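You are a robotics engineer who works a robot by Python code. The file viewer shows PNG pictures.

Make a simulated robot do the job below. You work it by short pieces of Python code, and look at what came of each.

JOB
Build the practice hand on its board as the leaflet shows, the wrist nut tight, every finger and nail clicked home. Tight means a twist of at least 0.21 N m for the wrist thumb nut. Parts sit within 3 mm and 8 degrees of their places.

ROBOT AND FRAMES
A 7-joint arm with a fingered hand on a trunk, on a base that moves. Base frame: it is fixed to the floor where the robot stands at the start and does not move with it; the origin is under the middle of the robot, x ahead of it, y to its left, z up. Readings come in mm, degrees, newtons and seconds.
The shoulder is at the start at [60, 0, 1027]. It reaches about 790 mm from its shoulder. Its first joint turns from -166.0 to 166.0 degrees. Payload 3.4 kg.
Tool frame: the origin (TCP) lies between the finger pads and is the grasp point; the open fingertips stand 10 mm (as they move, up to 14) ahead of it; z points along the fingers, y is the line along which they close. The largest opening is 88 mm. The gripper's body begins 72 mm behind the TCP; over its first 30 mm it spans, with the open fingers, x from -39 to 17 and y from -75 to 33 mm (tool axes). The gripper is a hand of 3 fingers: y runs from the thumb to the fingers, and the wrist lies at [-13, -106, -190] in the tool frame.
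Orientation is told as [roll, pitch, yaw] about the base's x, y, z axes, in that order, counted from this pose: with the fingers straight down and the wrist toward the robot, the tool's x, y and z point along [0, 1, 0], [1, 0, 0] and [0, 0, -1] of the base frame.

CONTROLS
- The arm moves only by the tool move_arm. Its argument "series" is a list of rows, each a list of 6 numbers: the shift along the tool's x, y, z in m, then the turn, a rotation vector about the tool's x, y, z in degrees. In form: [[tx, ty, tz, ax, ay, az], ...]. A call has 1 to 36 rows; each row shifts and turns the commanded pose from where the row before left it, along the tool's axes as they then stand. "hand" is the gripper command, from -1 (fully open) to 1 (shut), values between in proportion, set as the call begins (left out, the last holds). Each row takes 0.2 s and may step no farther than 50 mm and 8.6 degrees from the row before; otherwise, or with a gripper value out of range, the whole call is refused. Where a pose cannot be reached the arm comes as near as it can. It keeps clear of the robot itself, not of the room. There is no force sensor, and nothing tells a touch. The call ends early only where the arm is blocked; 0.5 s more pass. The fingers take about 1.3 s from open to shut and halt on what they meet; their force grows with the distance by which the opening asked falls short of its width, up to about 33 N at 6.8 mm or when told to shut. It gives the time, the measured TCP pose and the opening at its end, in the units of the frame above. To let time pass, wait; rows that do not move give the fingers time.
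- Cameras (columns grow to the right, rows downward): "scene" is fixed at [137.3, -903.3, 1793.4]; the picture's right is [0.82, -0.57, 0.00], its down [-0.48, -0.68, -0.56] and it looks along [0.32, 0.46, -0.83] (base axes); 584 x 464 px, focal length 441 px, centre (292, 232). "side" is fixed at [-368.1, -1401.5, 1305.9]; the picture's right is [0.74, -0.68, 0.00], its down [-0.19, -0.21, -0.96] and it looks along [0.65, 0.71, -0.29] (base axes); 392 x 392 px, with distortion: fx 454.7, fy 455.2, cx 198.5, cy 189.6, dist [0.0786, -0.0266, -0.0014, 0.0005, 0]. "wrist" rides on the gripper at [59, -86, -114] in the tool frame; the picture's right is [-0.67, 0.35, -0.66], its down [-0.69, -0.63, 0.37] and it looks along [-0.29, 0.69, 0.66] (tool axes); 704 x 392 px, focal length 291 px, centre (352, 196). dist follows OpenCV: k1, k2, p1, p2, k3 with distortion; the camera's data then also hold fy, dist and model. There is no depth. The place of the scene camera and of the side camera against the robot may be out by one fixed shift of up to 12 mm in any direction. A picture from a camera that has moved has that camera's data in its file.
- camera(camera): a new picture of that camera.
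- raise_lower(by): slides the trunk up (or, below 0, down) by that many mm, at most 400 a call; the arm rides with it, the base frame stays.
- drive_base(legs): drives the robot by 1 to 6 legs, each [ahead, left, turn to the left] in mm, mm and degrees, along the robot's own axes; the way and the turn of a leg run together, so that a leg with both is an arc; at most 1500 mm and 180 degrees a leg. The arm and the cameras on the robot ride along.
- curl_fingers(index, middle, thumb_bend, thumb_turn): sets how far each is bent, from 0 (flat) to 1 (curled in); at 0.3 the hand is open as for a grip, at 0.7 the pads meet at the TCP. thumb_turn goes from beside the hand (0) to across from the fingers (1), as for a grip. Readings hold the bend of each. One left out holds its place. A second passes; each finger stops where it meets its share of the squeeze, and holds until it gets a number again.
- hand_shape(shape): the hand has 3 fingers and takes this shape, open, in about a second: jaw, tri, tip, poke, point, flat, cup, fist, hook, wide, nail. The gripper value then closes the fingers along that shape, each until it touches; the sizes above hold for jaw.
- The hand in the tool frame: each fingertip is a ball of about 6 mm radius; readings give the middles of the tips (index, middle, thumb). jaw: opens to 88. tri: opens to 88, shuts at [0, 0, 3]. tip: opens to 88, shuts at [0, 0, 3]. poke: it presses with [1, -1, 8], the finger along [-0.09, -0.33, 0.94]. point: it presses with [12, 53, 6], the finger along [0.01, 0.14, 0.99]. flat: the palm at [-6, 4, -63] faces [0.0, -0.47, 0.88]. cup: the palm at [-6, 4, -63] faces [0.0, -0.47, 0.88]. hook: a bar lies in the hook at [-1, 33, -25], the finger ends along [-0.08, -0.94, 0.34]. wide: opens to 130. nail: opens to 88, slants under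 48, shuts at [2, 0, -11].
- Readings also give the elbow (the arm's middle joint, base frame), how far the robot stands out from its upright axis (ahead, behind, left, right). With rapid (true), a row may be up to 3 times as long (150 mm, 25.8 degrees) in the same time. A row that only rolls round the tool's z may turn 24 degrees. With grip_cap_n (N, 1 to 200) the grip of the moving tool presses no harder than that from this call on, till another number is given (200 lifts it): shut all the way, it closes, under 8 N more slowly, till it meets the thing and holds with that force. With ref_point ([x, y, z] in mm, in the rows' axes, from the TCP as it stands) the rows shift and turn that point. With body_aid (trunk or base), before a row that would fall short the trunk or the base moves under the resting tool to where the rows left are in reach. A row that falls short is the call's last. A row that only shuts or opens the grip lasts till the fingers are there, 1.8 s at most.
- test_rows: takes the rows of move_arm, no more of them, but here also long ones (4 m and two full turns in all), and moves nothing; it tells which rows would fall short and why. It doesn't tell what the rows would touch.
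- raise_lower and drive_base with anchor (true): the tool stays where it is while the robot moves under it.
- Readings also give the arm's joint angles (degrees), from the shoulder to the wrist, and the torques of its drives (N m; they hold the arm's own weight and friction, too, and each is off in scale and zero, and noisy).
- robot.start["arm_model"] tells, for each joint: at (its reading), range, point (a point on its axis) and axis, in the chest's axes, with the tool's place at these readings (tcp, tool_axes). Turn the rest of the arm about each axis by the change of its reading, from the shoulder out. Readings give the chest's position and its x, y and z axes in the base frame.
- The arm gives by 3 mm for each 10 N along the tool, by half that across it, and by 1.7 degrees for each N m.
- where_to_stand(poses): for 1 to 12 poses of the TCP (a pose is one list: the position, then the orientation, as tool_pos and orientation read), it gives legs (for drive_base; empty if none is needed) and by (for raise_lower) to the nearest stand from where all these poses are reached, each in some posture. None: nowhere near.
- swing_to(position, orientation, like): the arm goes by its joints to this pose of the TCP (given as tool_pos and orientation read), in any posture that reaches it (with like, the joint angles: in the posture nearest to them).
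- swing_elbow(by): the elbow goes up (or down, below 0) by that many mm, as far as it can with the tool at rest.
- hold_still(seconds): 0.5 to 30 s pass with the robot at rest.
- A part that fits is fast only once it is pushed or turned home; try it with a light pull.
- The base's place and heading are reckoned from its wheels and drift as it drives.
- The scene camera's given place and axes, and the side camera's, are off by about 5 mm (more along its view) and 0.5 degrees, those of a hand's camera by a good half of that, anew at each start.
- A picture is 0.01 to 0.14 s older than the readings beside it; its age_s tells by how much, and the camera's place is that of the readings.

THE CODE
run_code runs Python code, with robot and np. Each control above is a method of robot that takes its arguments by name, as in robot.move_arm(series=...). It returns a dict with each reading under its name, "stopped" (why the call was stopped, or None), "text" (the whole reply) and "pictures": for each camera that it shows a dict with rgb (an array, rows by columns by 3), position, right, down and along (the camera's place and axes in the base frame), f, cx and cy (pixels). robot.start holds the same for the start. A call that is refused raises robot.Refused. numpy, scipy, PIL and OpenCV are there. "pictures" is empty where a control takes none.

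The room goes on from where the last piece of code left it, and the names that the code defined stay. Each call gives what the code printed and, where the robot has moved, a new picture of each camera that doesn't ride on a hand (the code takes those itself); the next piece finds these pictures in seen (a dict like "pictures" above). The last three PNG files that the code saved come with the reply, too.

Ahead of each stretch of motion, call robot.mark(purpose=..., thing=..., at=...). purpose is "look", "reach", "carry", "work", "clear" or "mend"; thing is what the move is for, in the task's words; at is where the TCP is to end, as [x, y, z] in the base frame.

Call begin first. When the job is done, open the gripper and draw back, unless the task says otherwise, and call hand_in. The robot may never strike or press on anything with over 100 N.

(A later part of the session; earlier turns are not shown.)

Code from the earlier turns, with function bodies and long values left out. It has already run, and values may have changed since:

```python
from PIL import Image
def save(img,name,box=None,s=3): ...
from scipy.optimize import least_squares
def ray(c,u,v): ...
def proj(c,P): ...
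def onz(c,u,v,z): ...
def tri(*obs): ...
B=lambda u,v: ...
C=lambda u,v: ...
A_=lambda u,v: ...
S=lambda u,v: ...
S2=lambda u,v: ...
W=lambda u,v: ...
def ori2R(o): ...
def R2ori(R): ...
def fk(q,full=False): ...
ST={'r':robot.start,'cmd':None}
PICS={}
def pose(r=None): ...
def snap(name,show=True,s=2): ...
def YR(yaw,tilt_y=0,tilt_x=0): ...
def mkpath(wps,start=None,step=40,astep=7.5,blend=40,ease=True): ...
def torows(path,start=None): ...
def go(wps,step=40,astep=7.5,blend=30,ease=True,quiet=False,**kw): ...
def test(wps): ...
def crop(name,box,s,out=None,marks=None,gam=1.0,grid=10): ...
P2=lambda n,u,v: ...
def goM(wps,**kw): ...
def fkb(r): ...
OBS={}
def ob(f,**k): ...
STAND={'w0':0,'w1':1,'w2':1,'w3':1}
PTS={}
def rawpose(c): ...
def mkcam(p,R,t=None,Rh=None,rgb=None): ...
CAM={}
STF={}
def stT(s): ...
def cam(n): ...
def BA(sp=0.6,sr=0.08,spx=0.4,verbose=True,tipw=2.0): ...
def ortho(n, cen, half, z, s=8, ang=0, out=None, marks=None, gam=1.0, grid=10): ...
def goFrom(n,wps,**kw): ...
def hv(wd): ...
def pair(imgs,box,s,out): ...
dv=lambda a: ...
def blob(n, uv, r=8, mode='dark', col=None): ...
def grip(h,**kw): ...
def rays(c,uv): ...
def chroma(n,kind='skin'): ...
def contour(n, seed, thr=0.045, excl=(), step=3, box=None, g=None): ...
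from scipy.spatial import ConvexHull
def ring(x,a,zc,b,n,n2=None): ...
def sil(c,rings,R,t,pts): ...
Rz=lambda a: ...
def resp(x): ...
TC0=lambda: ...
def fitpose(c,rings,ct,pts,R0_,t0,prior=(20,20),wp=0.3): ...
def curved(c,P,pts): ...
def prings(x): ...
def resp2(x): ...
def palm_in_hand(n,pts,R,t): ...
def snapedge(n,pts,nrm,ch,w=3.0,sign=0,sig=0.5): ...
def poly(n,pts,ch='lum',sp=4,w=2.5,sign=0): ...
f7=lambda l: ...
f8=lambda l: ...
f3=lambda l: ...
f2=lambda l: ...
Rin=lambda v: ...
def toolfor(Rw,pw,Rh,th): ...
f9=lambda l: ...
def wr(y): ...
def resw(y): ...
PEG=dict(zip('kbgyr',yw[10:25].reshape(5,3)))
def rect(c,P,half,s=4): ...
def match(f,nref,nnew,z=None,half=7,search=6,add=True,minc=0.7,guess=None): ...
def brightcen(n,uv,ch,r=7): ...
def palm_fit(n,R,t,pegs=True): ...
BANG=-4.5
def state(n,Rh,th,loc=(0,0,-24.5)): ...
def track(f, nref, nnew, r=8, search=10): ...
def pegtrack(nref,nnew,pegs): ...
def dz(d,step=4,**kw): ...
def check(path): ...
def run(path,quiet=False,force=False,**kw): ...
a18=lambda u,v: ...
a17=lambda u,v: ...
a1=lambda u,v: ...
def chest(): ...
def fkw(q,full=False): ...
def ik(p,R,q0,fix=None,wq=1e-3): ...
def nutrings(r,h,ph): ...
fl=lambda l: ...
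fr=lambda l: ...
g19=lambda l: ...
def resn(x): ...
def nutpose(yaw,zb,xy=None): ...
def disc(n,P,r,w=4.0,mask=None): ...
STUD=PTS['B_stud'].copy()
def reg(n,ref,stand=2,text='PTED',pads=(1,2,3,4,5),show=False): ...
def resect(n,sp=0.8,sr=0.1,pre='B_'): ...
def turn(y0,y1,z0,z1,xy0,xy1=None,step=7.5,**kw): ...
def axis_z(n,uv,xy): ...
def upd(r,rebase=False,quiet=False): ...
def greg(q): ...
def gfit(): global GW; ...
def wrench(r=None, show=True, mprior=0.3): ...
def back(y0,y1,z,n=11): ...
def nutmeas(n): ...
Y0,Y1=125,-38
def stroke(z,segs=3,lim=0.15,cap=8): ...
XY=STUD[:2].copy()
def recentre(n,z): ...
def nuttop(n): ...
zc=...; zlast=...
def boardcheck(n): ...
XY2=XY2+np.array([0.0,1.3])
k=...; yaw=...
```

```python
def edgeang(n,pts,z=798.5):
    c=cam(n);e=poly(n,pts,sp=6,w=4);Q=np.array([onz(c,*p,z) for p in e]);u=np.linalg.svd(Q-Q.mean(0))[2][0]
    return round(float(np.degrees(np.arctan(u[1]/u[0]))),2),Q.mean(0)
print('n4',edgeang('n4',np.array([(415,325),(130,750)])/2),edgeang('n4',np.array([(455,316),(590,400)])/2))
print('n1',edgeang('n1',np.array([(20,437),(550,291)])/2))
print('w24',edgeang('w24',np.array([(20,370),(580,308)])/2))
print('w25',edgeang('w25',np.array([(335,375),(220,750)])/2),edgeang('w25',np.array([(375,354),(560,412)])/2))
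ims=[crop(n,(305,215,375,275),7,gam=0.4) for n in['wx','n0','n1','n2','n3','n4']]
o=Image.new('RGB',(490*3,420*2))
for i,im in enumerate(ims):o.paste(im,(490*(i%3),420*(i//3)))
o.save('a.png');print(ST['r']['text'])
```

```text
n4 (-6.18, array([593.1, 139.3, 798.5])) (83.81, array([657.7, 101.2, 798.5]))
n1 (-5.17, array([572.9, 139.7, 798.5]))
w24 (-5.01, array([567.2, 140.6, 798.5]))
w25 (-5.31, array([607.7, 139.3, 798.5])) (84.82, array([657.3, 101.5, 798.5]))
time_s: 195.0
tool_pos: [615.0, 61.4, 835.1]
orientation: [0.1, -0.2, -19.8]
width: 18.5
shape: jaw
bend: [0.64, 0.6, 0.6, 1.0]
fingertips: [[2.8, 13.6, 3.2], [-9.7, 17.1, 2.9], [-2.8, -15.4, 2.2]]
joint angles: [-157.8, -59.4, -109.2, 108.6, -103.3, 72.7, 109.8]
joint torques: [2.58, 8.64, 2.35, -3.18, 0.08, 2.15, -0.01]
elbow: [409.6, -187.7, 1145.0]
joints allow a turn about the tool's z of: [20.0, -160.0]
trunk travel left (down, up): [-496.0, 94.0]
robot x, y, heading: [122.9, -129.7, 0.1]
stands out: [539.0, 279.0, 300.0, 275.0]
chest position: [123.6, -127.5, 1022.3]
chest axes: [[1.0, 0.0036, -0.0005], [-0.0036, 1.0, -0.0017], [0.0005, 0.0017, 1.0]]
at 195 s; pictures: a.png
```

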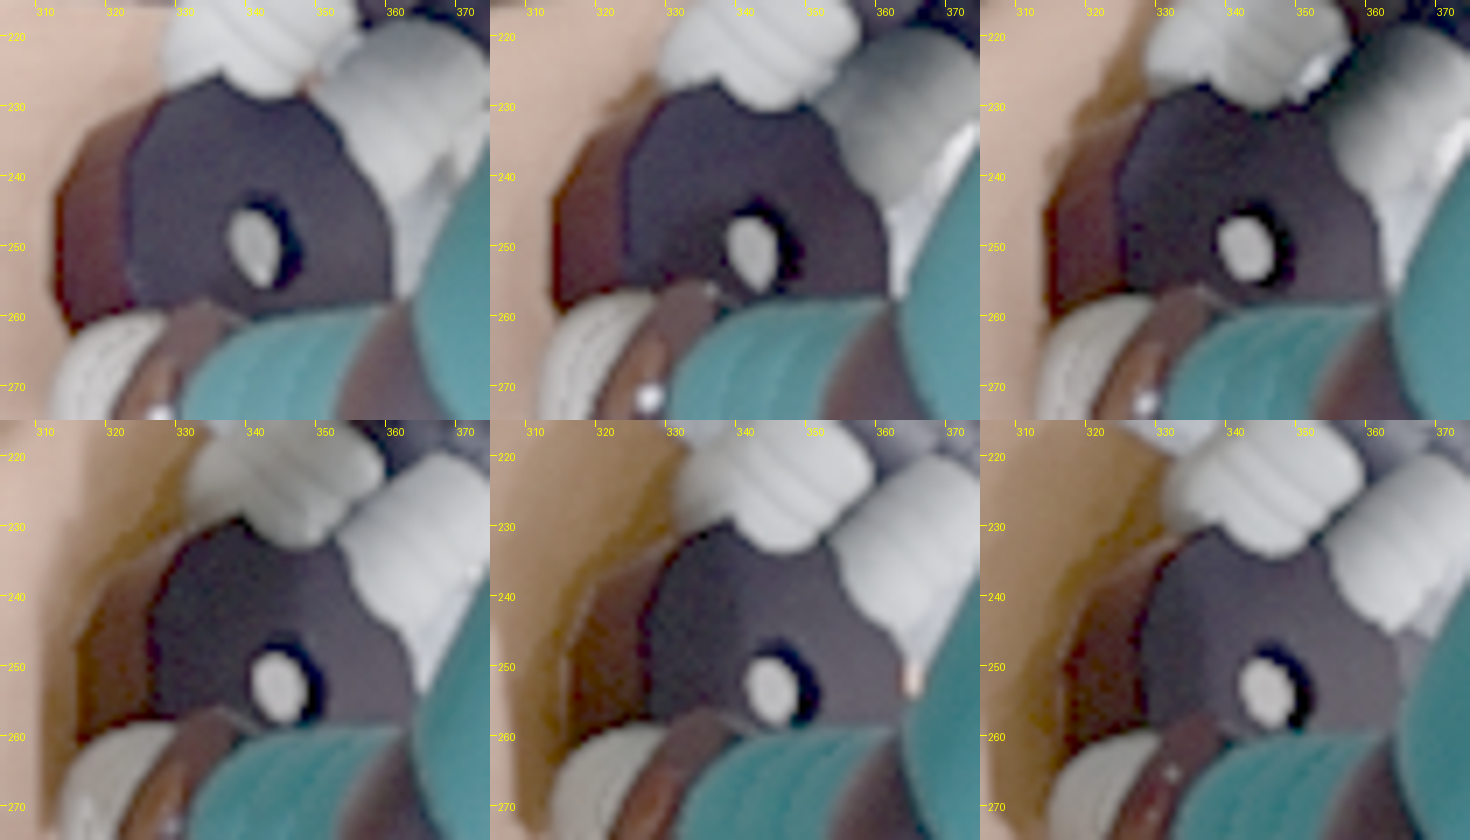

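```python
grip(hv(45));wrench(mprior=2)
back(yaw,Y0,zc)
reg('w43','w26',text='PT');c=resect('w43',sp=6,sr=2);print(c['tp'],R2ori(c['tR']));nuttop('w43');wrench(mprior=2)
crop('w43',(290,200,380,290),9,'a.png',gam=0.6)
```

```text
t 196.4 pos [614.3, 59.3, 835.2] ori [-0.2, -0.2, -20.5] w 44.7 stop None | cmd [613.7  60.8 833.6] [  0.    0.  -20.5]
   q [-157.9, -59.3, -109.3, 108.5, -102.9, 73.3, 110.2] tq [-0.37, 8.43, 4.97, -2.92, -0.41, 0.18, -0.03] chest [121.9, -129.4, 1022.0]
   tips [[4.5, 29.3, 3.4], [-9.0, 28.1, 3.5], [0.4, -30.0, 1.9]] bend [0.49, 0.5, 0.52, 1.0]
   F [-0.  -0.1  0.4] Mz 0.02 +- 0.06 resid [ 0.04 -0.06  0.14 -0.13 -0.04  0.04 -0.02]
t 199.5 pos [613.7, 52.0, 836.0] ori [-0.4, 0.3, 124.9] w 44.7 stop None | cmd [612.5  54.9 833.6] [  0.   0. 125.]
   q [-156.4, -75.0, -109.9, 68.6, -30.7, 76.8, -93.4] tq [0.0, 11.27, 5.42, -2.09, 0.4, 0.04, 0.02] chest [124.0, -130.4, 1024.4]
   B_tP w43 c 0.99 d [0.6 0.2]
   B_tT w43 c 0.99 d [0.6 0.1]
w43 resect [-0.64  0.06 -0.78 -0.01  0.11  0.2 ] {'B_tP': 0.0, 'B_tT': 0.0, 'B_pad5': 0.0, 'B_pad1': 0.0, 'B_pad2': 0.0}
[614.7  53.4 835.9] [ -0.2   0.3 124.9]
w43 nut top 836.98 phase 3.1 cost 4.3
   F [ 0.1 -0.2  0.4] Mz -0.05 +- 0.06 resid [ 0.4   0.08  0.33  0.16 -0.02 -0.05  0.03]
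at 199 s; pictures: scene, side, a.png
```

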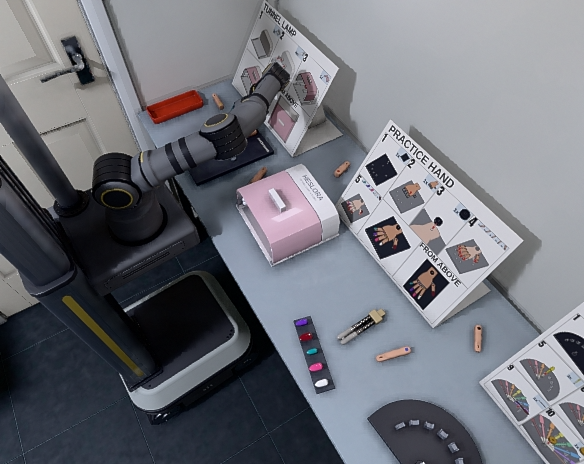

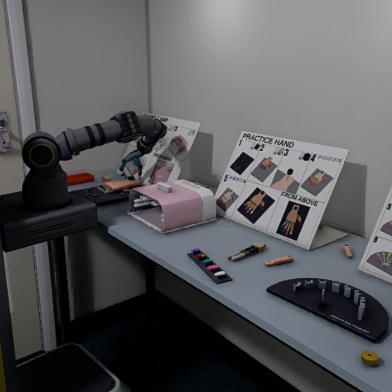

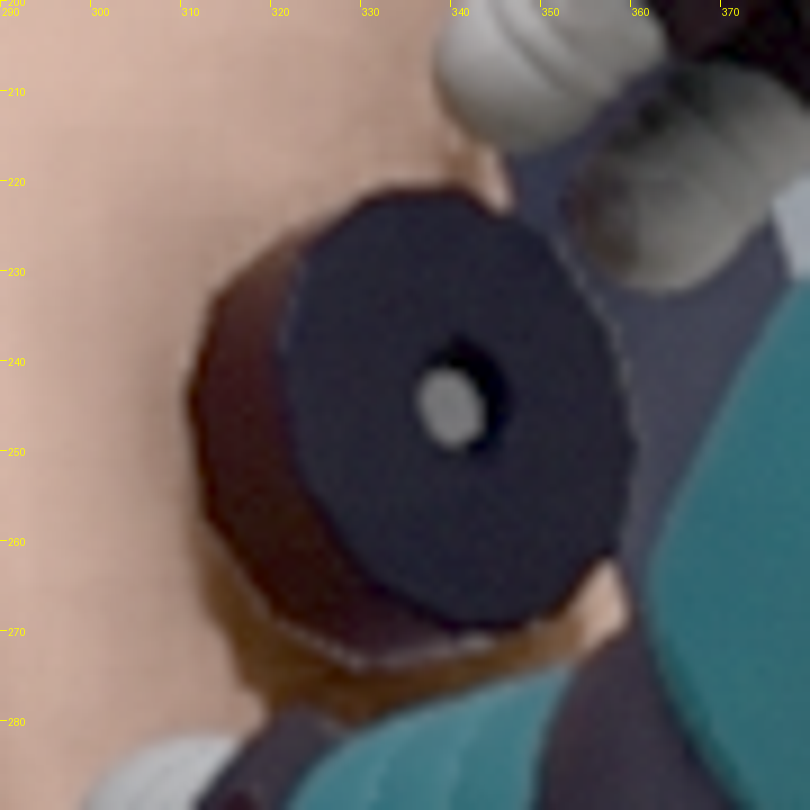

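```python
zc=820.3
recentre('w43',zc);grip(1,grip_cap_n=26);wrench(mprior=2)
def nutphase(n):
    reg(n,'w26',text='PT');c=resect(n,sp=6,sr=2)
    best=None
    for ph in(0,10,20):
        x=np.array([837.,ph,0,0])
        for it in range(3):
            rg=nutrings(13.65,10.1,x[1]);t=np.r_[STUD[:2]+x[2:],x[0]];q=np.r_[proj(c,rg[0]+t),proj(c,rg[1]+t)];hq=q[ConvexHull(q).vertices]
            pts=poly(n,np.r_[hq,hq[:1]],sp=1.5,w=2.5,ch='r');u0=proj(c,t);pts=pts[(pts[:,0]<u0[0]-12)&(pts[:,1]<u0[1]+7)]
            s=least_squares(lambda x:np.r_[sil(c,nutrings(13.65,10.1,x[1]),np.eye(3),np.r_[STUD[:2]+x[2:],x[0]],pts)/0.3,x[2:]/0.1],x,loss='soft_l1');x=s.x
        if best is None or s.cost<best.cost: best=s
    print('   ',n,'tool yaw %.1f nut top %.2f phase %.1f cost %.1f'%(R2ori(c['tR'])[2],best.x[0],best.x[1]%30,best.cost))
nutphase('t0')
yaw=125;XY2=XY.copy()
for k in range(1,6):
    run([nutpose(yaw-8,zc,XY2)],quiet=True);yaw-=8
    print(yaw,ST['r']['orientation'],ST['r']['width'],ST['r']['fingertips']);x=wrench(mprior=2);nutphase(f't{k}')
    XY2-=np.clip(x[:2]*0.1,-0.6,0.6)
    if x[5]<-0.45: break
crop(f't{k}',(290,200,380,290),9,'a.png',gam=0.6)
```

```text
t 201.9 pos [609.1, 52.8, 834.3] ori [0.5, 0.0, 125.2] w 16.7 stop None | cmd [612.5  54.9 834. ] [  0.   0. 125.]
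   q [-156.7, -75.3, -110.0, 68.6, -30.5, 77.3, -93.1] tq [0.31, 12.26, 5.69, -4.49, -0.03, -1.05, -0.12] chest [121.8, -129.6, 1024.7]
   tips [[1.8, 14.3, 3.4], [-8.7, 14.8, 4.4], [-0.9, -15.9, 2.2]] bend [0.63, 0.61, 0.6, 1.0]
   F [6.1 0.7 0.7] Mz -0.07 +- 0.06 resid [ 0.71  1.1   0.6  -2.24 -0.45 -1.17 -0.11]
   B_tP t0 c 1.0 d [-0.5 -1. ]
   B_tT t0 c 1.0 d [-0.5 -1. ]
t0 resect [ 0.43  0.86  0.12  0.03 -0.    0.06] {'B_tP': 0.0, 'B_tT': 0.1, 'B_pad5': 0.0, 'B_pad1': 0.0, 'B_pad2': 0.1}
    t0 tool yaw 125.0 nut top 836.96 phase 2.9 cost 7.2
117 [0.6, 0.0, 117.7] 15.9 [[1.7, 12.5, 2.7], [-9.0, 15.7, 3.7], [-2.7, -16.8, 2.1]]
   F [ 6.6  1.  -0. ] Mz -0.22 +- 0.06 resid [ 1.09  1.03  0.52 -2.19 -0.49 -1.48 -0.04]
   B_tP t1 c 0.99 d [ 0.5 -0.1]
   B_tT t1 c 1.0 d [ 0.5 -0.2]
t1 resect [-0.68  0.19 -0.52 -0.05  0.05  0.33] {'B_tP': 0.1, 'B_tT': 0.1, 'B_pad5': 0.0, 'B_pad1': 0.1, 'B_pad2': 0.0}
    t1 tool yaw 117.8 nut top 837.03 phase 3.8 cost 2.0
109 [0.2, 0.0, 109.6] 15.7 [[2.6, 12.5, 2.2], [-9.0, 15.7, 3.7], [-6.1, -16.5, 2.8]]
   F [ 6.4  1.1 -2.6] Mz -0.25 +- 0.07 resid [ 1.22  0.19 -0.22 -1.73 -0.7  -1.5  -0.04]
   B_tP t2 c 0.98 d [-0.4 -0.2]
   B_tT t2 c 0.86 d [-0.4 -0.2]
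t2 resect [ 0.19  0.03  0.19 -0.    0.16  0.26] {'B_tP': 0.1, 'B_tT': 0.0, 'B_pad5': 0.0, 'B_pad1': 0.0, 'B_pad2': 0.0}
    t2 tool yaw 109.6 nut top 836.96 phase 2.3 cost 2.2
101 [0.2, -0.2, 101.8] 15.0 [[3.9, 11.5, 3.4], [-11.4, 17.1, 4.3], [-6.1, -16.5, 2.8]]
   F [ 5.1  0.2 -3.6] Mz -0.34 +- 0.07 resid [ 1.43 -0.17 -1.03 -1.54 -0.72 -1.17  0.07]
   B_tP t3 c 0.98 d [-0.8 -0.2]
t3 resect [ 0.6   0.16  0.15 -0.15  0.16  0.28] {'B_tP': 0.0, 'B_pad5': 0.0, 'B_pad1': 0.0}
    t3 tool yaw 101.9 nut top 836.93 phase 0.9 cost 5.8
93 [0.3, 0.1, 93.5] 10.3 [[3.1, 4.5, 1.4], [-9.7, 10.1, 2.1], [10.0, 8.3, -7.1]]
   F [ 6.1 -9.1  2.3] Mz -0.12 +- 0.07 resid [ 5.14  2.61 -1.91 -4.12 -1.52 -0.45 -0.15]
   B_tP t4 c 0.98 d [ 1.4 -3.5]
t4 resect [-2.55  2.91  0.59  0.06 -0.05  0.96] {'B_tP': 0.0, 'B_pad1': 0.0}
    t4 tool yaw 94.2 nut top 836.79 phase 24.0 cost 12.4
85 [0.3, -0.1, 85.7] 3.4 [[4.8, 1.3, 1.6], [-5.0, 6.2, 3.1], [11.0, 7.2, -4.7]]
   F [ 2.4 -9.8 -0.4] Mz -0.11 +- 0.07 resid [ 4.62  1.83 -3.39 -2.31 -1.41  0.39 -0.11]
  no match B_tP t5 0.94
Traceback (most recent call last):
  File "code77", line 5, in nutphase
    reg(n,'w26',text='PT');c=resect(n,sp=6,sr=2)
                             ~~~~~~^^^^^^^^^^^^^
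  File "code57", line 19, in resect
    s=least_squares(lambda x:np.r_[(proj(mk(x),X)-U).ravel()/0.25,x[:3]/sp,x[3:]/sr],np.zeros(6),loss='soft_l1',f_scale=2)
  File "code57", line 19, in <lambda>
    s=least_squares(lambda x:np.r_[(proj(mk(x),X)-U).ravel()/0.25,x[:3]/sp,x[3:]/sr],np.zeros(6),loss='soft_l1',f_scale=2)
                                    ~~~~^^^^^^^^^
  File "code3", line 12, in proj
    P=np.asarray(P,float); q=P-c['position']
                             ~^~~~~~~~~~~~~~
ValueError: operands could not be broadcast together with shapes (0,) (3,)
at 206 s; pictures: scene, side
```

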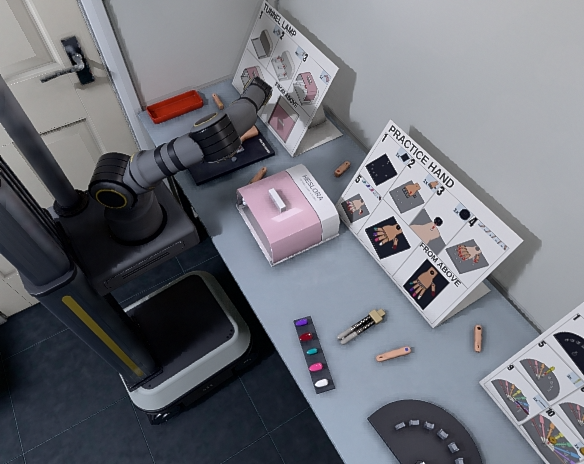

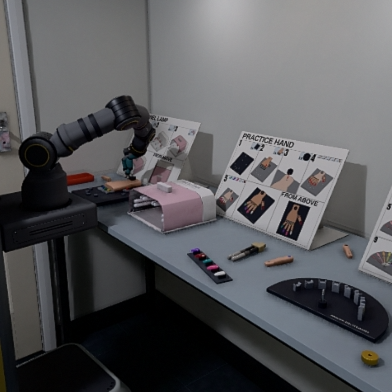

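```python
save(PICS['t5']['rgb'],'a.png',None,2)
ims=[crop(n,(295,205,385,295),5.5,gam=0.5) for n in['t0','t1','t2','t3','t4','t5']]
o=Image.new('RGB',(495*3,495*2))
for i,im in enumerate(ims):o.paste(im,(495*(i%3),495*(i//3)))
o.save('b.png');print(ST['r']['text'],ST['cmd'][0])
```

```text
time_s: 206.2
tool_pos: [606.7, 59.6, 834.4]
orientation: [0.3, -0.1, 85.7]
width: 3.4
shape: jaw
bend: [0.72, 0.69, 0.76, 0.96]
fingertips: [[4.8, 1.3, 1.6], [-5.0, 6.2, 3.1], [11.0, 7.2, -4.7]]
joint angles: [-143.7, -63.2, -113.0, 95.0, -28.8, 41.8, -58.5]
joint torques: [4.22, 10.95, 1.81, -5.13, -1.14, 0.24, -0.12]
elbow: [392.6, -247.2, 1128.9]
joints allow a turn about the tool's z of: [40.0, -50.0]
trunk travel left (down, up): [-496.0, 94.0]
robot x, y, heading: [122.9, -129.7, 0.1]
stands out: [543.0, 279.0, 274.0, 275.0]
chest position: [121.7, -128.2, 1023.3]
chest axes: [[1.0, 0.0036, 0.0002], [-0.0036, 1.0, -0.0017], [-0.0002, 0.0017, 1.0]] [609.5  56.8 834. ]
at 206 s; pictures: a.png, b.png
```

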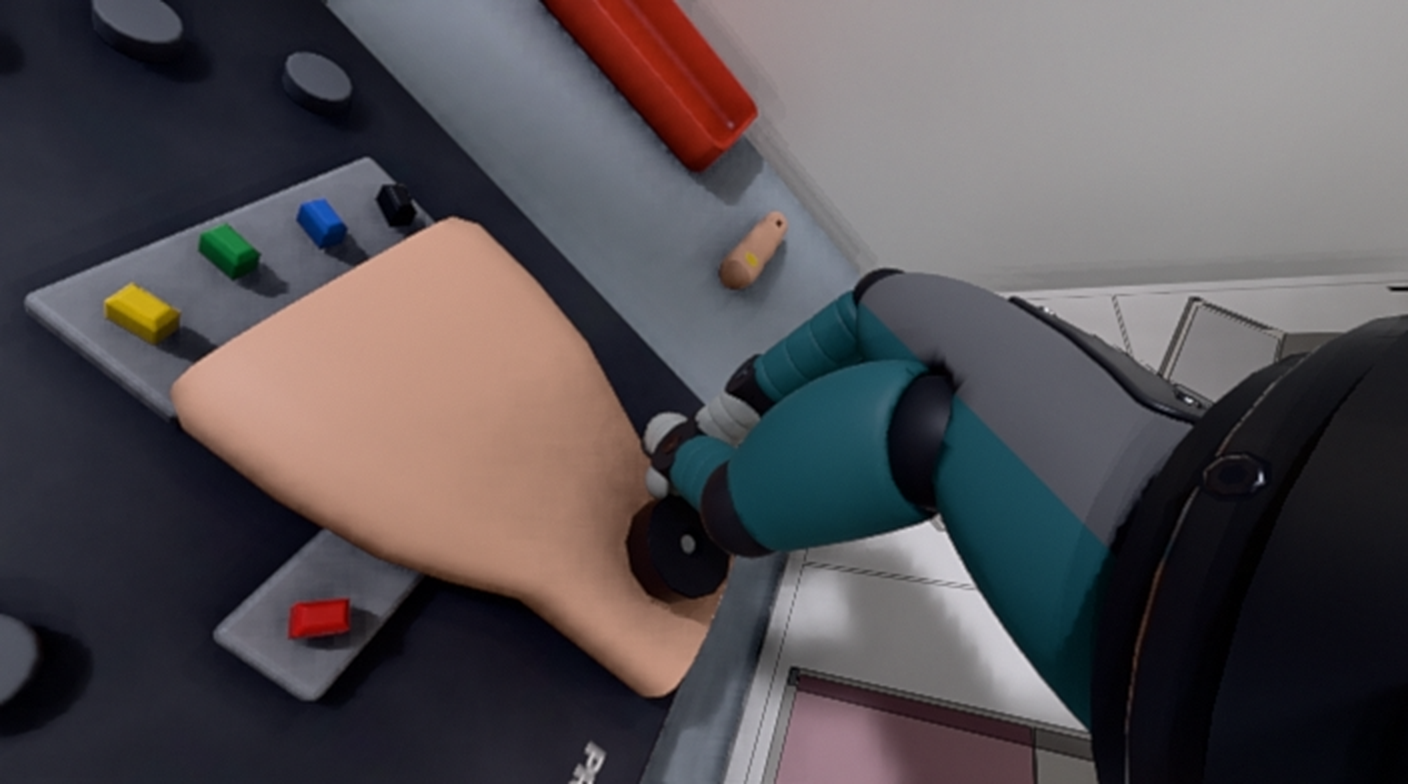

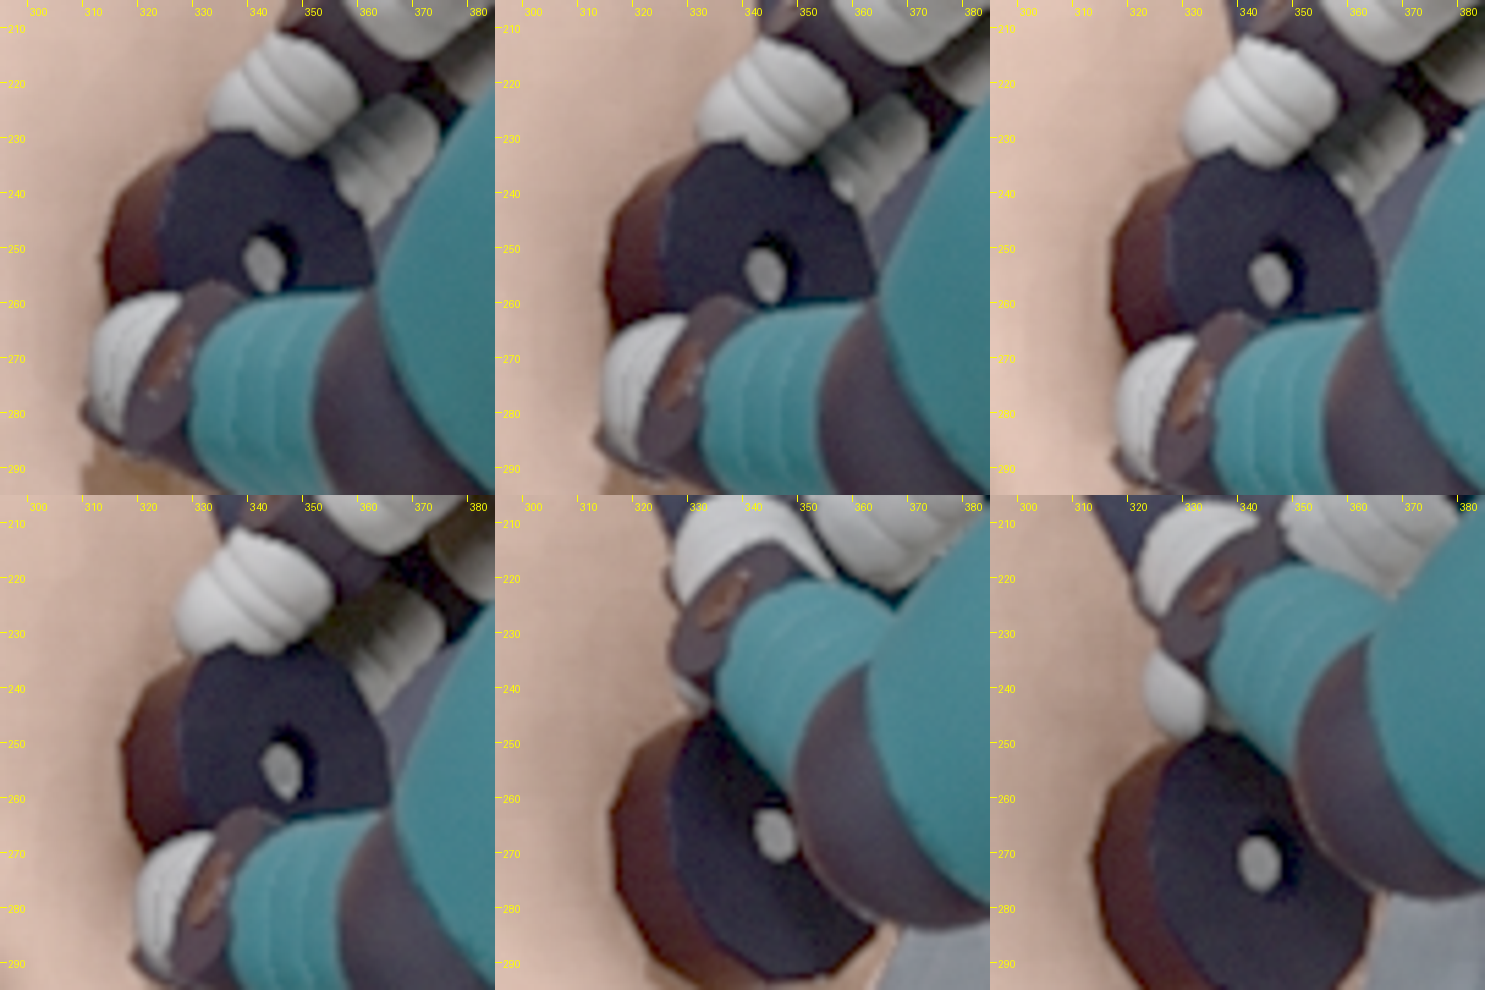

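```python
robot.mark(purpose='mend',thing='wrist thumb nut',at=[610,50,852])
p,R=ST['cmd']
go([(p+[-1,3,2],R),(p+[-1,3,18],R)],step=8,blend=3,quiet=True)
p,R=ST['cmd']
go([(p+[0,-10,0],YR(100))],step=8,astep=6,blend=3,hand=hv(45),grip_cap_n=12)
c=snap('w44');STAND['w44']=2
def colblob(n,P,col,r=22):
    a=np.asarray(PICS[n]['rgb']).astype(float);u=proj(cam(n),P);R_,G_,B_=a[...,0],a[...,1],a[...,2];s=a.sum(-1)+20
    g={'y':(np.minimum(R_,G_)-B_)/s-0.17,'g':(G_-np.maximum(R_,B_))/s-0.08,'b':(B_-np.maximum(R_,G_))/s-0.14,'r':(R_-np.maximum(G_,B_))/s-0.33}[col]
    yy,xx=np.mgrid[:392,:704]+.5;m=(g>0)&(np.hypot(xx-u[0],yy-u[1])<r)
    return (xx[m].mean(),yy[m].mean(),int(m.sum())) if m.sum()>6 else None
PEGW={k:np.r_[STUD[:2],822.5]+Rz(BANG)@PEG[k] for k in 'kbgyr'}
def rigid(A,B):
    A=np.array(A)[:,:2];B=np.array(B)[:,:2];a,b=A-A.mean(0),B-B.mean(0)
    t=np.degrees(np.arctan2((a[:,0]*b[:,1]-a[:,1]*b[:,0]).sum(),(a*b).sum()));return t,A.mean(0),B.mean(0)
def newframe(name,n,seenP,knownP):
    # frame in which the points seen in picture n fall on the known ones
    Rz0,t0=stT(STAND[n]);t,a,b=rigid(seenP,knownP);Rr=Rz(t);Rt=Rr@Rz0;tt=Rr@(t0-np.r_[a,0])+np.r_[b,0];c0=np.array([450,-200,0.])
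    STF[name]=np.r_[(tt-c0+Rt@c0)[:2],np.degrees(np.arctan2(Rt[1,0],Rt[0,0]))];STAND[n]=name;CAM.pop(n,None)
    print('frame',name,'turn %.2f'%t,'shift',b-a)
sP,kP=[],[]
for k in 'ygbr':
    b=colblob('w44',PEGW[k]-[0,8,2],k,40)
    if b: sP.append(onz(cam('w44'),*b[:2],812));kP.append(PEGW[k]);print(k,b,sP[-1],kP[-1])
newframe('B3','w44',sP,kP)
def register(n,frame=None,ref='w26',text='PTED',pads=(1,2,3,4,5),upd_frame=True,sp=4,sr=1.0):
    if frame is not None: STAND[n]=frame
    CAM.pop(n,None)
    for it in range(2):
        for f in OBS: 
            if f.startswith('B_'): OBS[f].pop(n,None)
        for k in text: match('B_t'+k,ref if ref in OBS['B_t'+k] else 'w21',n,minc=0.88)
        for k in pads:
            f=f'B_pad{k}';d=disc(n,PTS[f],7.7)
            if d and abs(d[1]-7.7)<0.25 and d[2]<0.2: ob(f,**{n:d[0]})
        fs=[f for f in OBS if n in OBS[f] and f in PTS]
        if len(fs)<2: print('too few features',fs);return cam(n)
        if not upd_frame: break
        CAM.pop(n,None);newframe(STAND[n],n,[onz(cam(n),*OBS[f][n],PTS[f][2]) for f in fs],[PTS[f] for f in fs])
    return resect(n)
PTS['B_pad3']=onz(cam('w22'),*OBS['B_pad3']['w22'],805.6)
c=register('w44');print(c['tp'],R2ori(c['tR']),STF);nuttop('w44')
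```

```text
t 208.9 pos [607.7, 47.8, 851.9] ori [-0.2, 0.2, 100.1] w 44.3 stop None | cmd [608.5  49.8 852. ] [  0.   0. 100.]
   q [-144.8, -67.4, -108.9, 86.8, -29.2, 56.7, -71.4] tq [-0.68, 9.14, 5.57, -2.79, 0.33, 0.02, -0.06] chest [122.1, -129.3, 1024.9]
y (np.float64(139.02173913043478), np.float64(124.4072463768116), 345) [497.3  32.3 812. ] [494.7  35.2 814.2]
g (np.float64(175.1094890510949), np.float64(110.02919708029196), 274) [495.8  53.9 812. ] [492.4  56.8 814.2]
b (np.float64(216.94670050761422), np.float64(99.748730964467), 394) [497.7  82.  812. ] [497.2  77.8 814.2]
r (np.float64(169.43510324483776), np.float64(252.3023598820059), 339) [558.7   2.2 812. ] [557.4   7.3 814.7]
frame B3 turn 1.77 shift [-2.   1.7]
   B_tP w44 c 0.98 d [ 1.1 -0.7]
  no match B_tT w44 0.59
frame B3 turn -0.25 shift [-0.1  1.2]
   B_tP w44 c 0.98 d [ 0.8 -0.2]
frame B3 turn 0.00 shift [-0. -0.]
w44 resect [-0.29  0.48 -0.94  0.01  0.05  0.02] {'B_tP': 0.1, 'B_pad5': 0.1, 'B_pad1': 0.1, 'B_pad2': 0.1, 'B_pad4': 0.2}
[606.   55.2 851.6] [ -0.1   0.1 101.4] {2: array([-0.6,  1.7, -0.2]), 'B3': array([3.7, 2.8, 1.3])}
w44 nut top 837.10 phase 28.0 cost 3.7
at 209 s; pictures: scene, side, w44.png
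```

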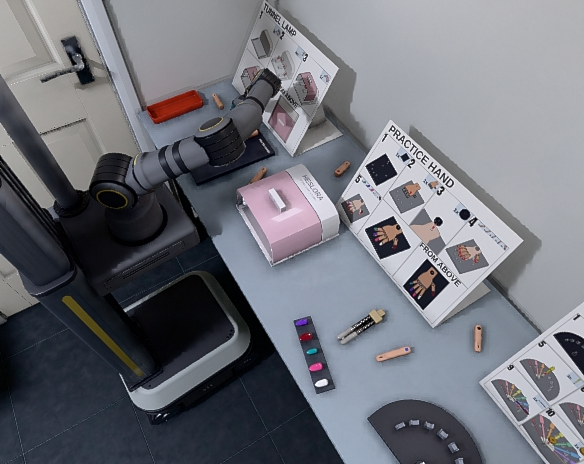

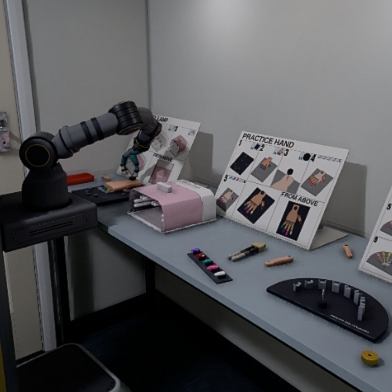

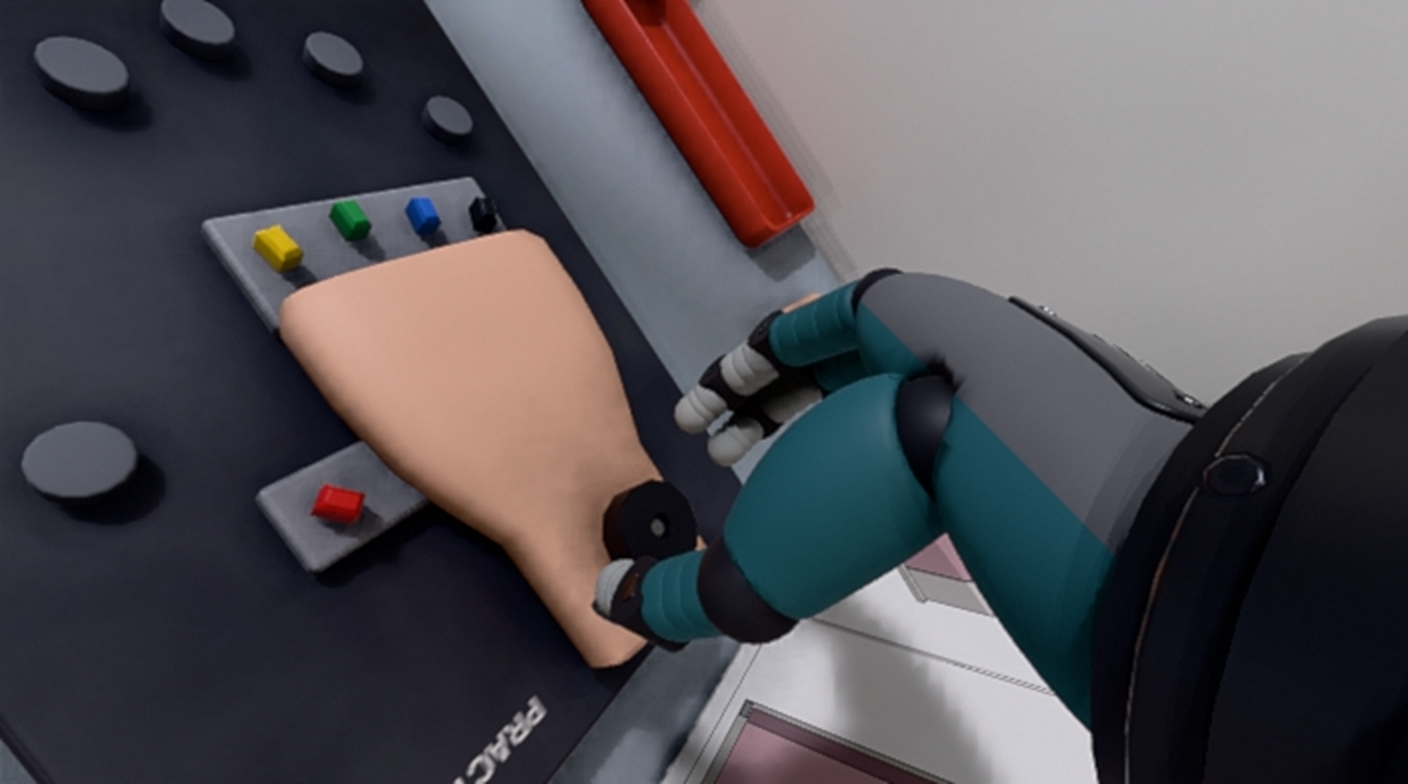

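```python
robot.mark(purpose='work',thing='tighten the wrist thumb nut',at=[612,49,833])
zc=818.8;yaw=112
goFrom('w44',[nutpose(yaw,832,XY),nutpose(yaw,zc,XY)],step=8,astep=6,blend=4,quiet=True)
grip(1,grip_cap_n=12);wrench(mprior=2)
def nutphase(n):
    snap(n,show=False);c=register(n,'B3',text='P',upd_frame=False)
    best=None
    for ph in(0,10,20):
        x=np.array([837.,ph,0,0])
        for it in range(3):
            rg=nutrings(13.65,10.1,x[1]);t=np.r_[STUD[:2]+x[2:],x[0]];q=np.r_[proj(c,rg[0]+t),proj(c,rg[1]+t)];hq=q[ConvexHull(q).vertices]
            pts=poly(n,np.r_[hq,hq[:1]],sp=1.5,w=2.5,ch='r');u0=proj(c,t);pts=pts[(pts[:,0]<u0[0]-12)&(pts[:,1]<u0[1]+7)]
            s=least_squares(lambda x:np.r_[sil(c,nutrings(13.65,10.1,x[1]),np.eye(3),np.r_[STUD[:2]+x[2:],x[0]],pts)/0.3,x[2:]/0.1],x,loss='soft_l1');x=s.x
        if best is None or s.cost<best.cost: best=s
    print('   ',n,'tcp',c['tp'],'tool yaw %.1f nut top %.2f phase %.1f cost %.1f'%(R2ori(c['tR'])[2],best.x[0],best.x[1]%30,best.cost))
nutphase('u0')
for k in range(1,4):
    run([nutpose(yaw-7,zc,XY)],quiet=True,grip_cap_n=[0,18,24,28][k]);yaw-=7
    print(yaw,ST['r']['orientation'],ST['r']['width'],ST['r']['fingertips']);x=wrench(mprior=2);nutphase(f'u{k}')
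    if x[5]<-0.42 or ST['r']['fingertips'][2][0]<-5.5 or ST['r']['width']<14: break
ims=[crop(f'u{i}',(295,205,385,295),4.5,gam=0.5) for i in range(k+1)]
o=Image.new('RGB',(405*len(ims),405))
for i,im in enumerate(ims):o.paste(im,(405*i,0))
o.save('b.png')
```

```text
t 212.2 pos [612.3, 47.8, 830.8] ori [0.2, 0.3, 110.4] w 22.0 stop None | cmd [612.2  55.4 832.5] [  0.   0. 112.]
   q [-149.9, -73.0, -109.6, 78.1, -31.0, 65.4, -81.0] tq [0.1, 10.48, 5.68, -3.16, 0.2, -0.23, -0.06] chest [121.9, -129.3, 1024.9]
   tips [[5.2, 13.3, 2.7], [-9.5, 16.6, 2.5], [-0.4, -16.6, 2.4]] bend [0.63, 0.6, 0.6, 1.0]
   F [ 1.7 -0.5  0.5] Mz 0.01 +- 0.06 resid [ 0.5  -0.01  0.27 -0.88 -0.2  -0.25 -0.05]
   B_tP u0 c 0.99 d [ 0.4 -0.4]
u0 resect [-0.86 -0.15  1.28  0.02  0.04  0.08] {'B_tP': 0.0, 'B_pad5': 0.0, 'B_pad1': 0.2}
    u0 tcp [610.7  54.9 832.5] tool yaw 111.8 nut top 837.04 phase 26.5 cost 11.3
105 [0.1, 0.2, 103.9] 18.2 [[5.8, 12.0, 3.3], [-8.3, 16.9, 3.1], [-2.0, -16.7, 2.4]]
   F [ 3.1  0.4 -1.1] Mz -0.15 +- 0.07 resid [ 0.86  0.3  -0.25 -0.8  -0.25 -0.78 -0.01]
   B_tP u1 c 0.98 d [0.6 0.5]
u1 resect [-0.69 -0.44 -0.8   0.04 -0.01  0.56] {'B_tP': 0.1, 'B_pad5': 0.1, 'B_pad1': 0.2}
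    u1 tcp [610.1  55.1 832.6] tool yaw 105.8 nut top 836.98 phase 25.3 cost 6.9
98 [0.4, 0.2, 96.9] 16.6 [[4.9, 13.0, 2.5], [-9.8, 16.1, 2.4], [-4.2, -16.2, 2.5]]
   F [8.2 1.6 1.9] Mz -0.24 +- 0.07 resid [ 1.32  1.48  1.48 -3.07 -0.29 -1.96 -0.05]
   B_tP u2 c 0.98 d [-0.7  0.6]
u2 resect [ 0.78 -0.46 -0.36 -0.02 -0.04  0.03] {'B_tP': 0.0, 'B_pad1': 0.1}
    u2 tcp [610.2  55.3 832.7] tool yaw 98.2 nut top 837.07 phase 25.0 cost 3.6
91 [0.2, 0.0, 90.1] 15.5 [[6.2, 11.0, 2.8], [-10.3, 16.9, 3.2], [-6.2, -16.3, 1.5]]
   F [7.5 2.3 1.1] Mz -0.26 +- 0.07 resid [ 0.9   0.97  1.41 -2.74 -0.18 -1.89 -0.  ]
   B_tP u3 c 0.98 d [-0.6 -0.4]
u3 resect [ 0.5   0.38  0.09 -0.   -0.01  0.01] {'B_tP': 0.0, 'B_pad1': 0.0}
    u3 tcp [608.1  55.4 832.7] tool yaw 91.3 nut top 836.99 phase 23.1 cost 6.3
at 214 s; pictures: scene, side, b.png
```

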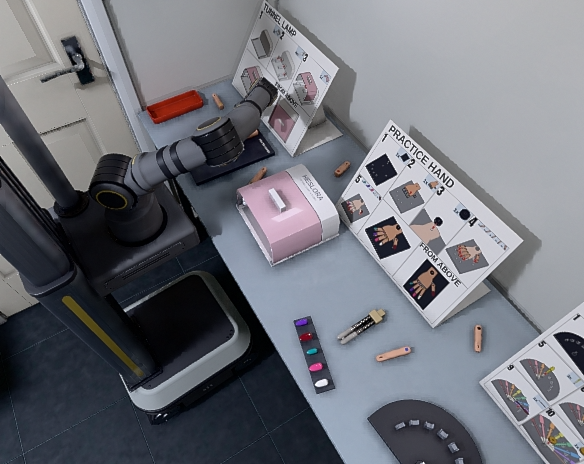

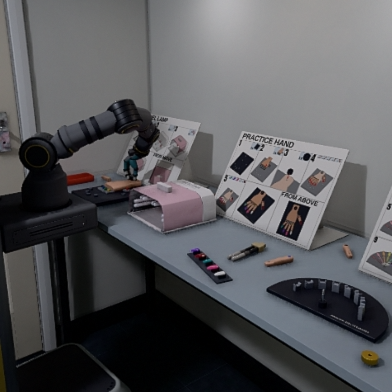

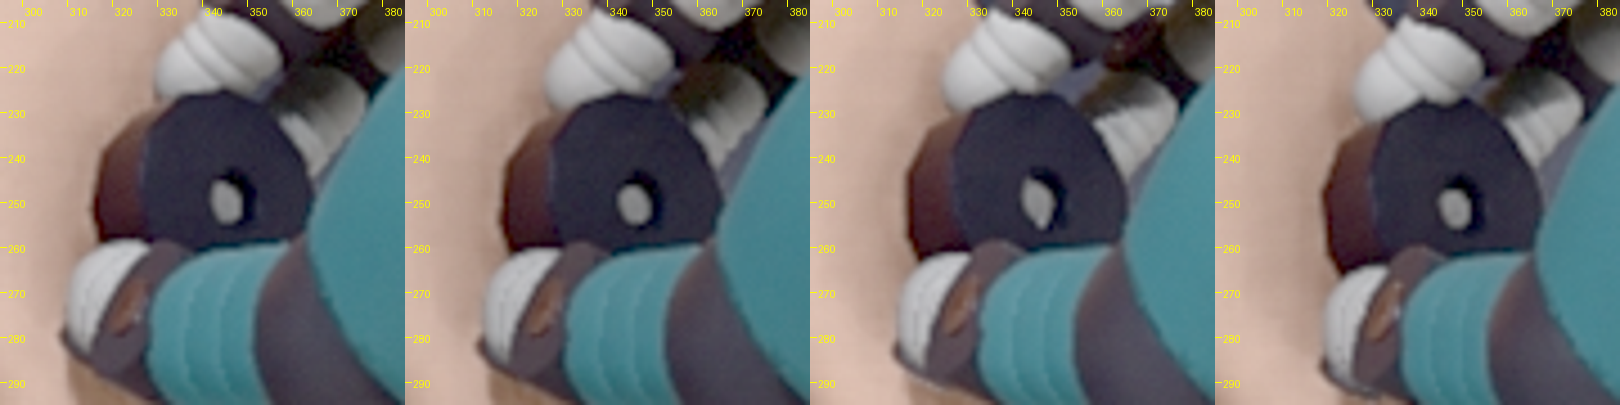

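```python
for k in range(4,8):
    xd=YR(yaw)[:2,0]
    run([nutpose(yaw-5,zc,XY-0.4*(k-3)*xd)],quiet=True);yaw-=5
    print(yaw,ST['r']['orientation'],ST['r']['width'],ST['r']['fingertips']);x=wrench(mprior=2)
    try: nutphase(f'u{k}')
    except Exception as e: print(e)
    if x[5]<-0.42 or ST['r']['fingertips'][2][0]<-9 or ST['r']['width']<13.5: break
ims=[crop(f'u{i}',(295,205,385,295),4.5,gam=0.5) for i in range(4,k+1)]
o=Image.new('RGB',(405*len(ims),405))
for i,im in enumerate(ims):o.paste(im,(405*i,0))
o.save('b.png')
```

```text
86 [0.4, -0.1, 85.0] 11.5 [[6.0, 6.3, 1.5], [-9.1, 12.3, 2.5], [11.1, 2.5, -3.4]]
   F [ 5.9 -8.4  2.9] Mz -0.02 +- 0.07 resid [ 4.89  2.27 -1.64 -4.13 -1.26 -0.58 -0.24]
   B_tP u4 c 0.98 d [ 1.5 -1.3]
u4 resect [-1.87  1.11 -0.25 -0.03 -0.07  0.49] {'B_tP': 0.2, 'B_pad1': 0.2}
    u4 tcp [607.6  61.4 832.2] tool yaw 86.7 nut top 836.51 phase 17.0 cost 23.3
at 215 s; pictures: scene, side, b.png
```

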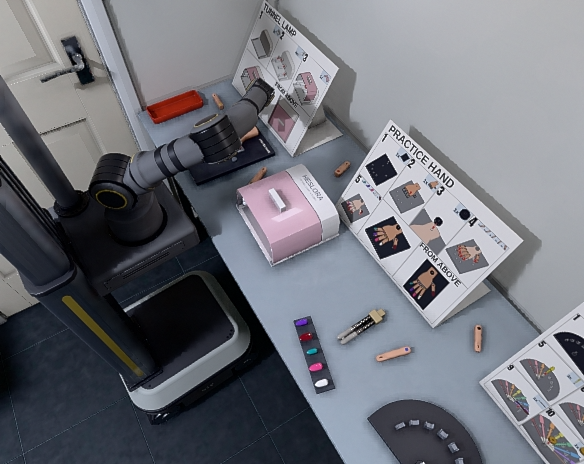

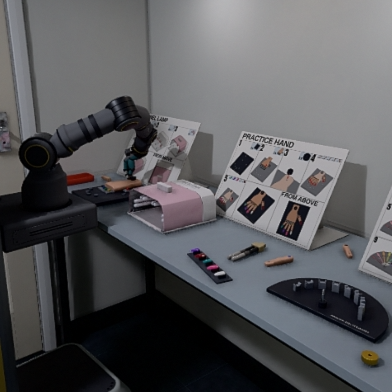

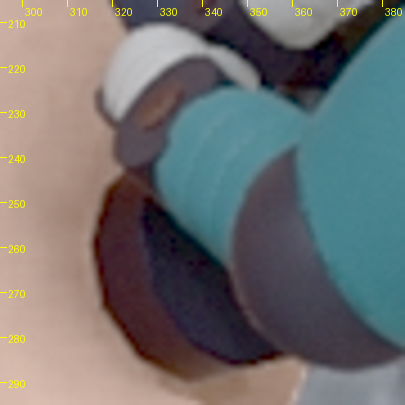

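```python
robot.mark(purpose='clear',thing='wrist thumb nut',at=[606,48,858])
p,R=ST['cmd']
go([(p+[-1,3,2],R),(p+[-1,3,20],R)],step=8,blend=3,quiet=True)
p,R=ST['cmd']
go([(p+[-3,-8,3],YR(92))],step=8,astep=6,blend=3,hand=hv(45),grip_cap_n=12)
c=snap('w45');STAND['w45']='B3'
c=register('w45',ref='w44');print(c['tp'],R2ori(c['tR']),STF);nuttop('w45')
crop('w45',(280,210,380,300),9,'a.png',gam=0.5)
```

```text
t 217.7 pos [610.3, 46.4, 857.1] ori [0.0, 0.3, 90.8] w 41.5 stop None | cmd [608.2  51.4 855.5] [ 0.  0. 92.]
   q [-142.2, -63.0, -110.1, 91.8, -27.4, 49.5, -63.8] tq [-0.68, 8.76, 5.27, -3.08, 0.3, -0.06, 0.0] chest [121.4, -129.6, 1021.2]
  no match B_tP w45 0.88
  no match B_tT w45 0.71
frame B3 turn 1.87 shift [-2.7  1. ]
   B_tP w45 c 1.0 d [ 0.7 -0. ]
frame B3 turn -0.08 shift [-0.2  0. ]
w45 resect [-0.22  0.3  -0.54  0.02 -0.    0.  ] {'B_tP': 0.1, 'B_pad1': 0.1, 'B_pad2': 0.1, 'B_pad3': 0.1}
[606.   59.  856.1] [ 0.   0.2 93.8] {2: array([-0.6,  1.7, -0.2]), 'B3': array([9.8, 4.3, 3.1])}
w45 nut top 837.02 phase 25.6 cost 6.7
at 218 s; pictures: scene, side, w45.png, a.png
```

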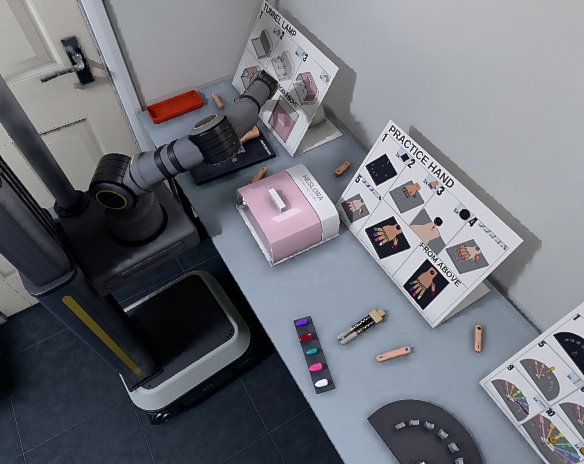

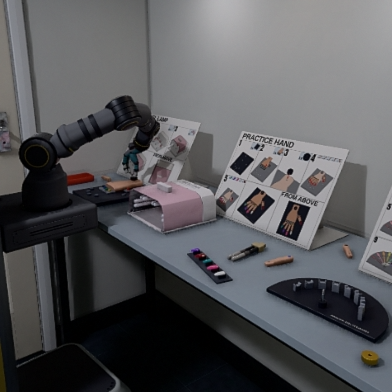

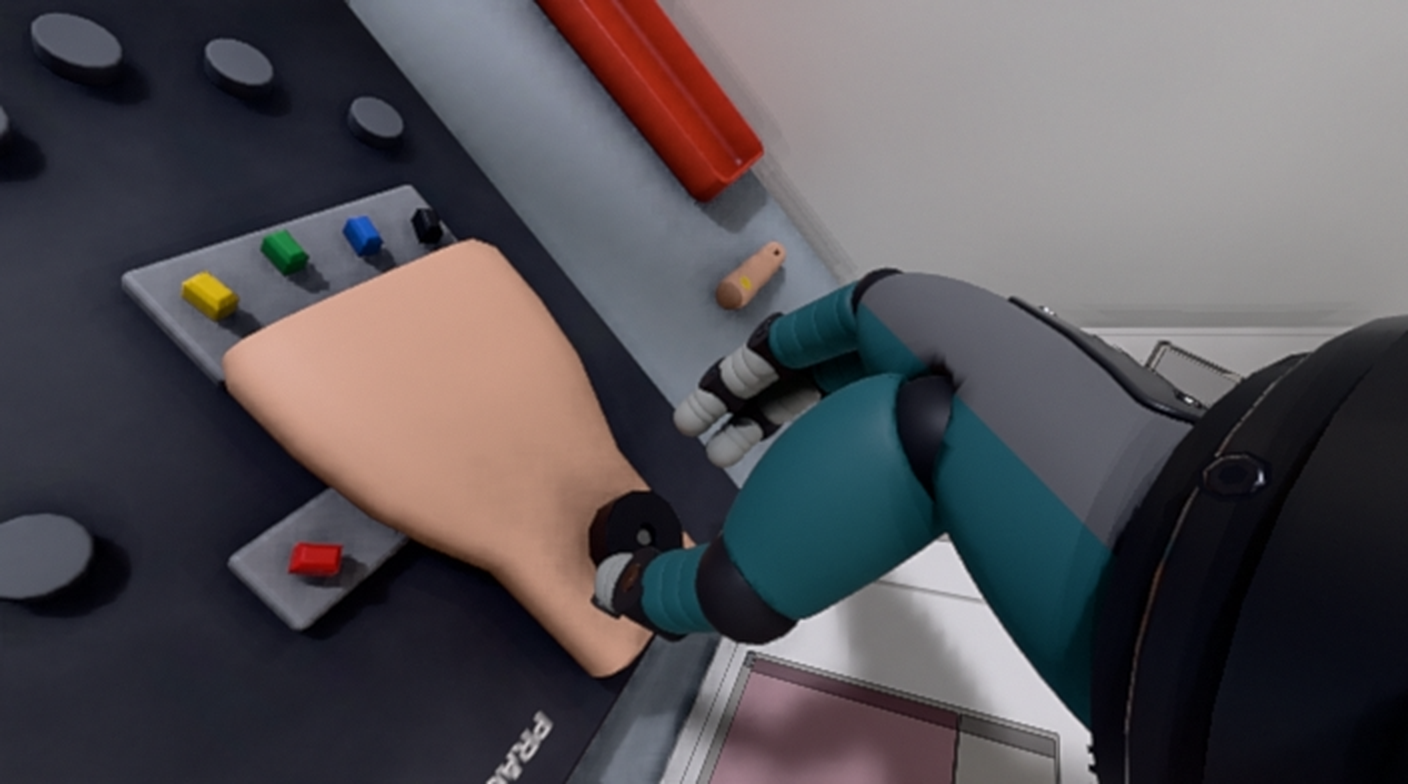

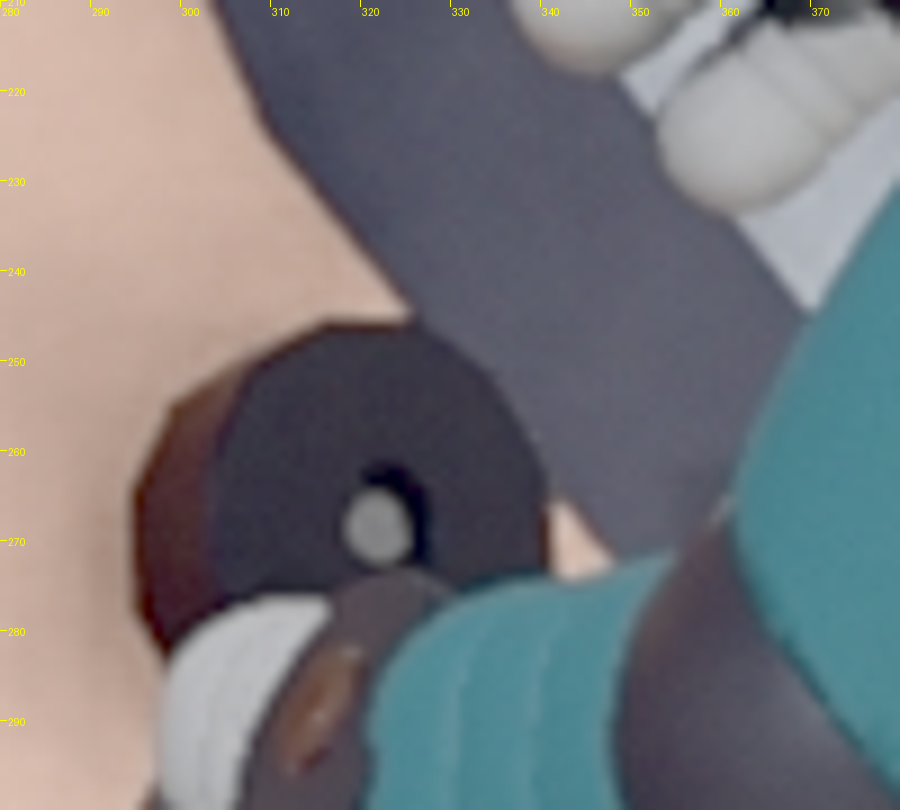

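```python
import inspect,time
r=robot.camera(camera='scene');sc=r['pictures']['scene'];Image.fromarray(np.asarray(sc['rgb'])).resize((1168,928),Image.LANCZOS).save('sc.png')
Image.fromarray(np.asarray(PICS['w45']['rgb'])).resize((1408,784),Image.LANCZOS).save('a.png')
Image.fromarray(np.asarray(PICS['w24']['rgb'])).resize((1408,784),Image.LANCZOS).save('b.png')
print(r['text'])
```

```text
taken
at 218 s; pictures: sc.png, a.png, b.png
```

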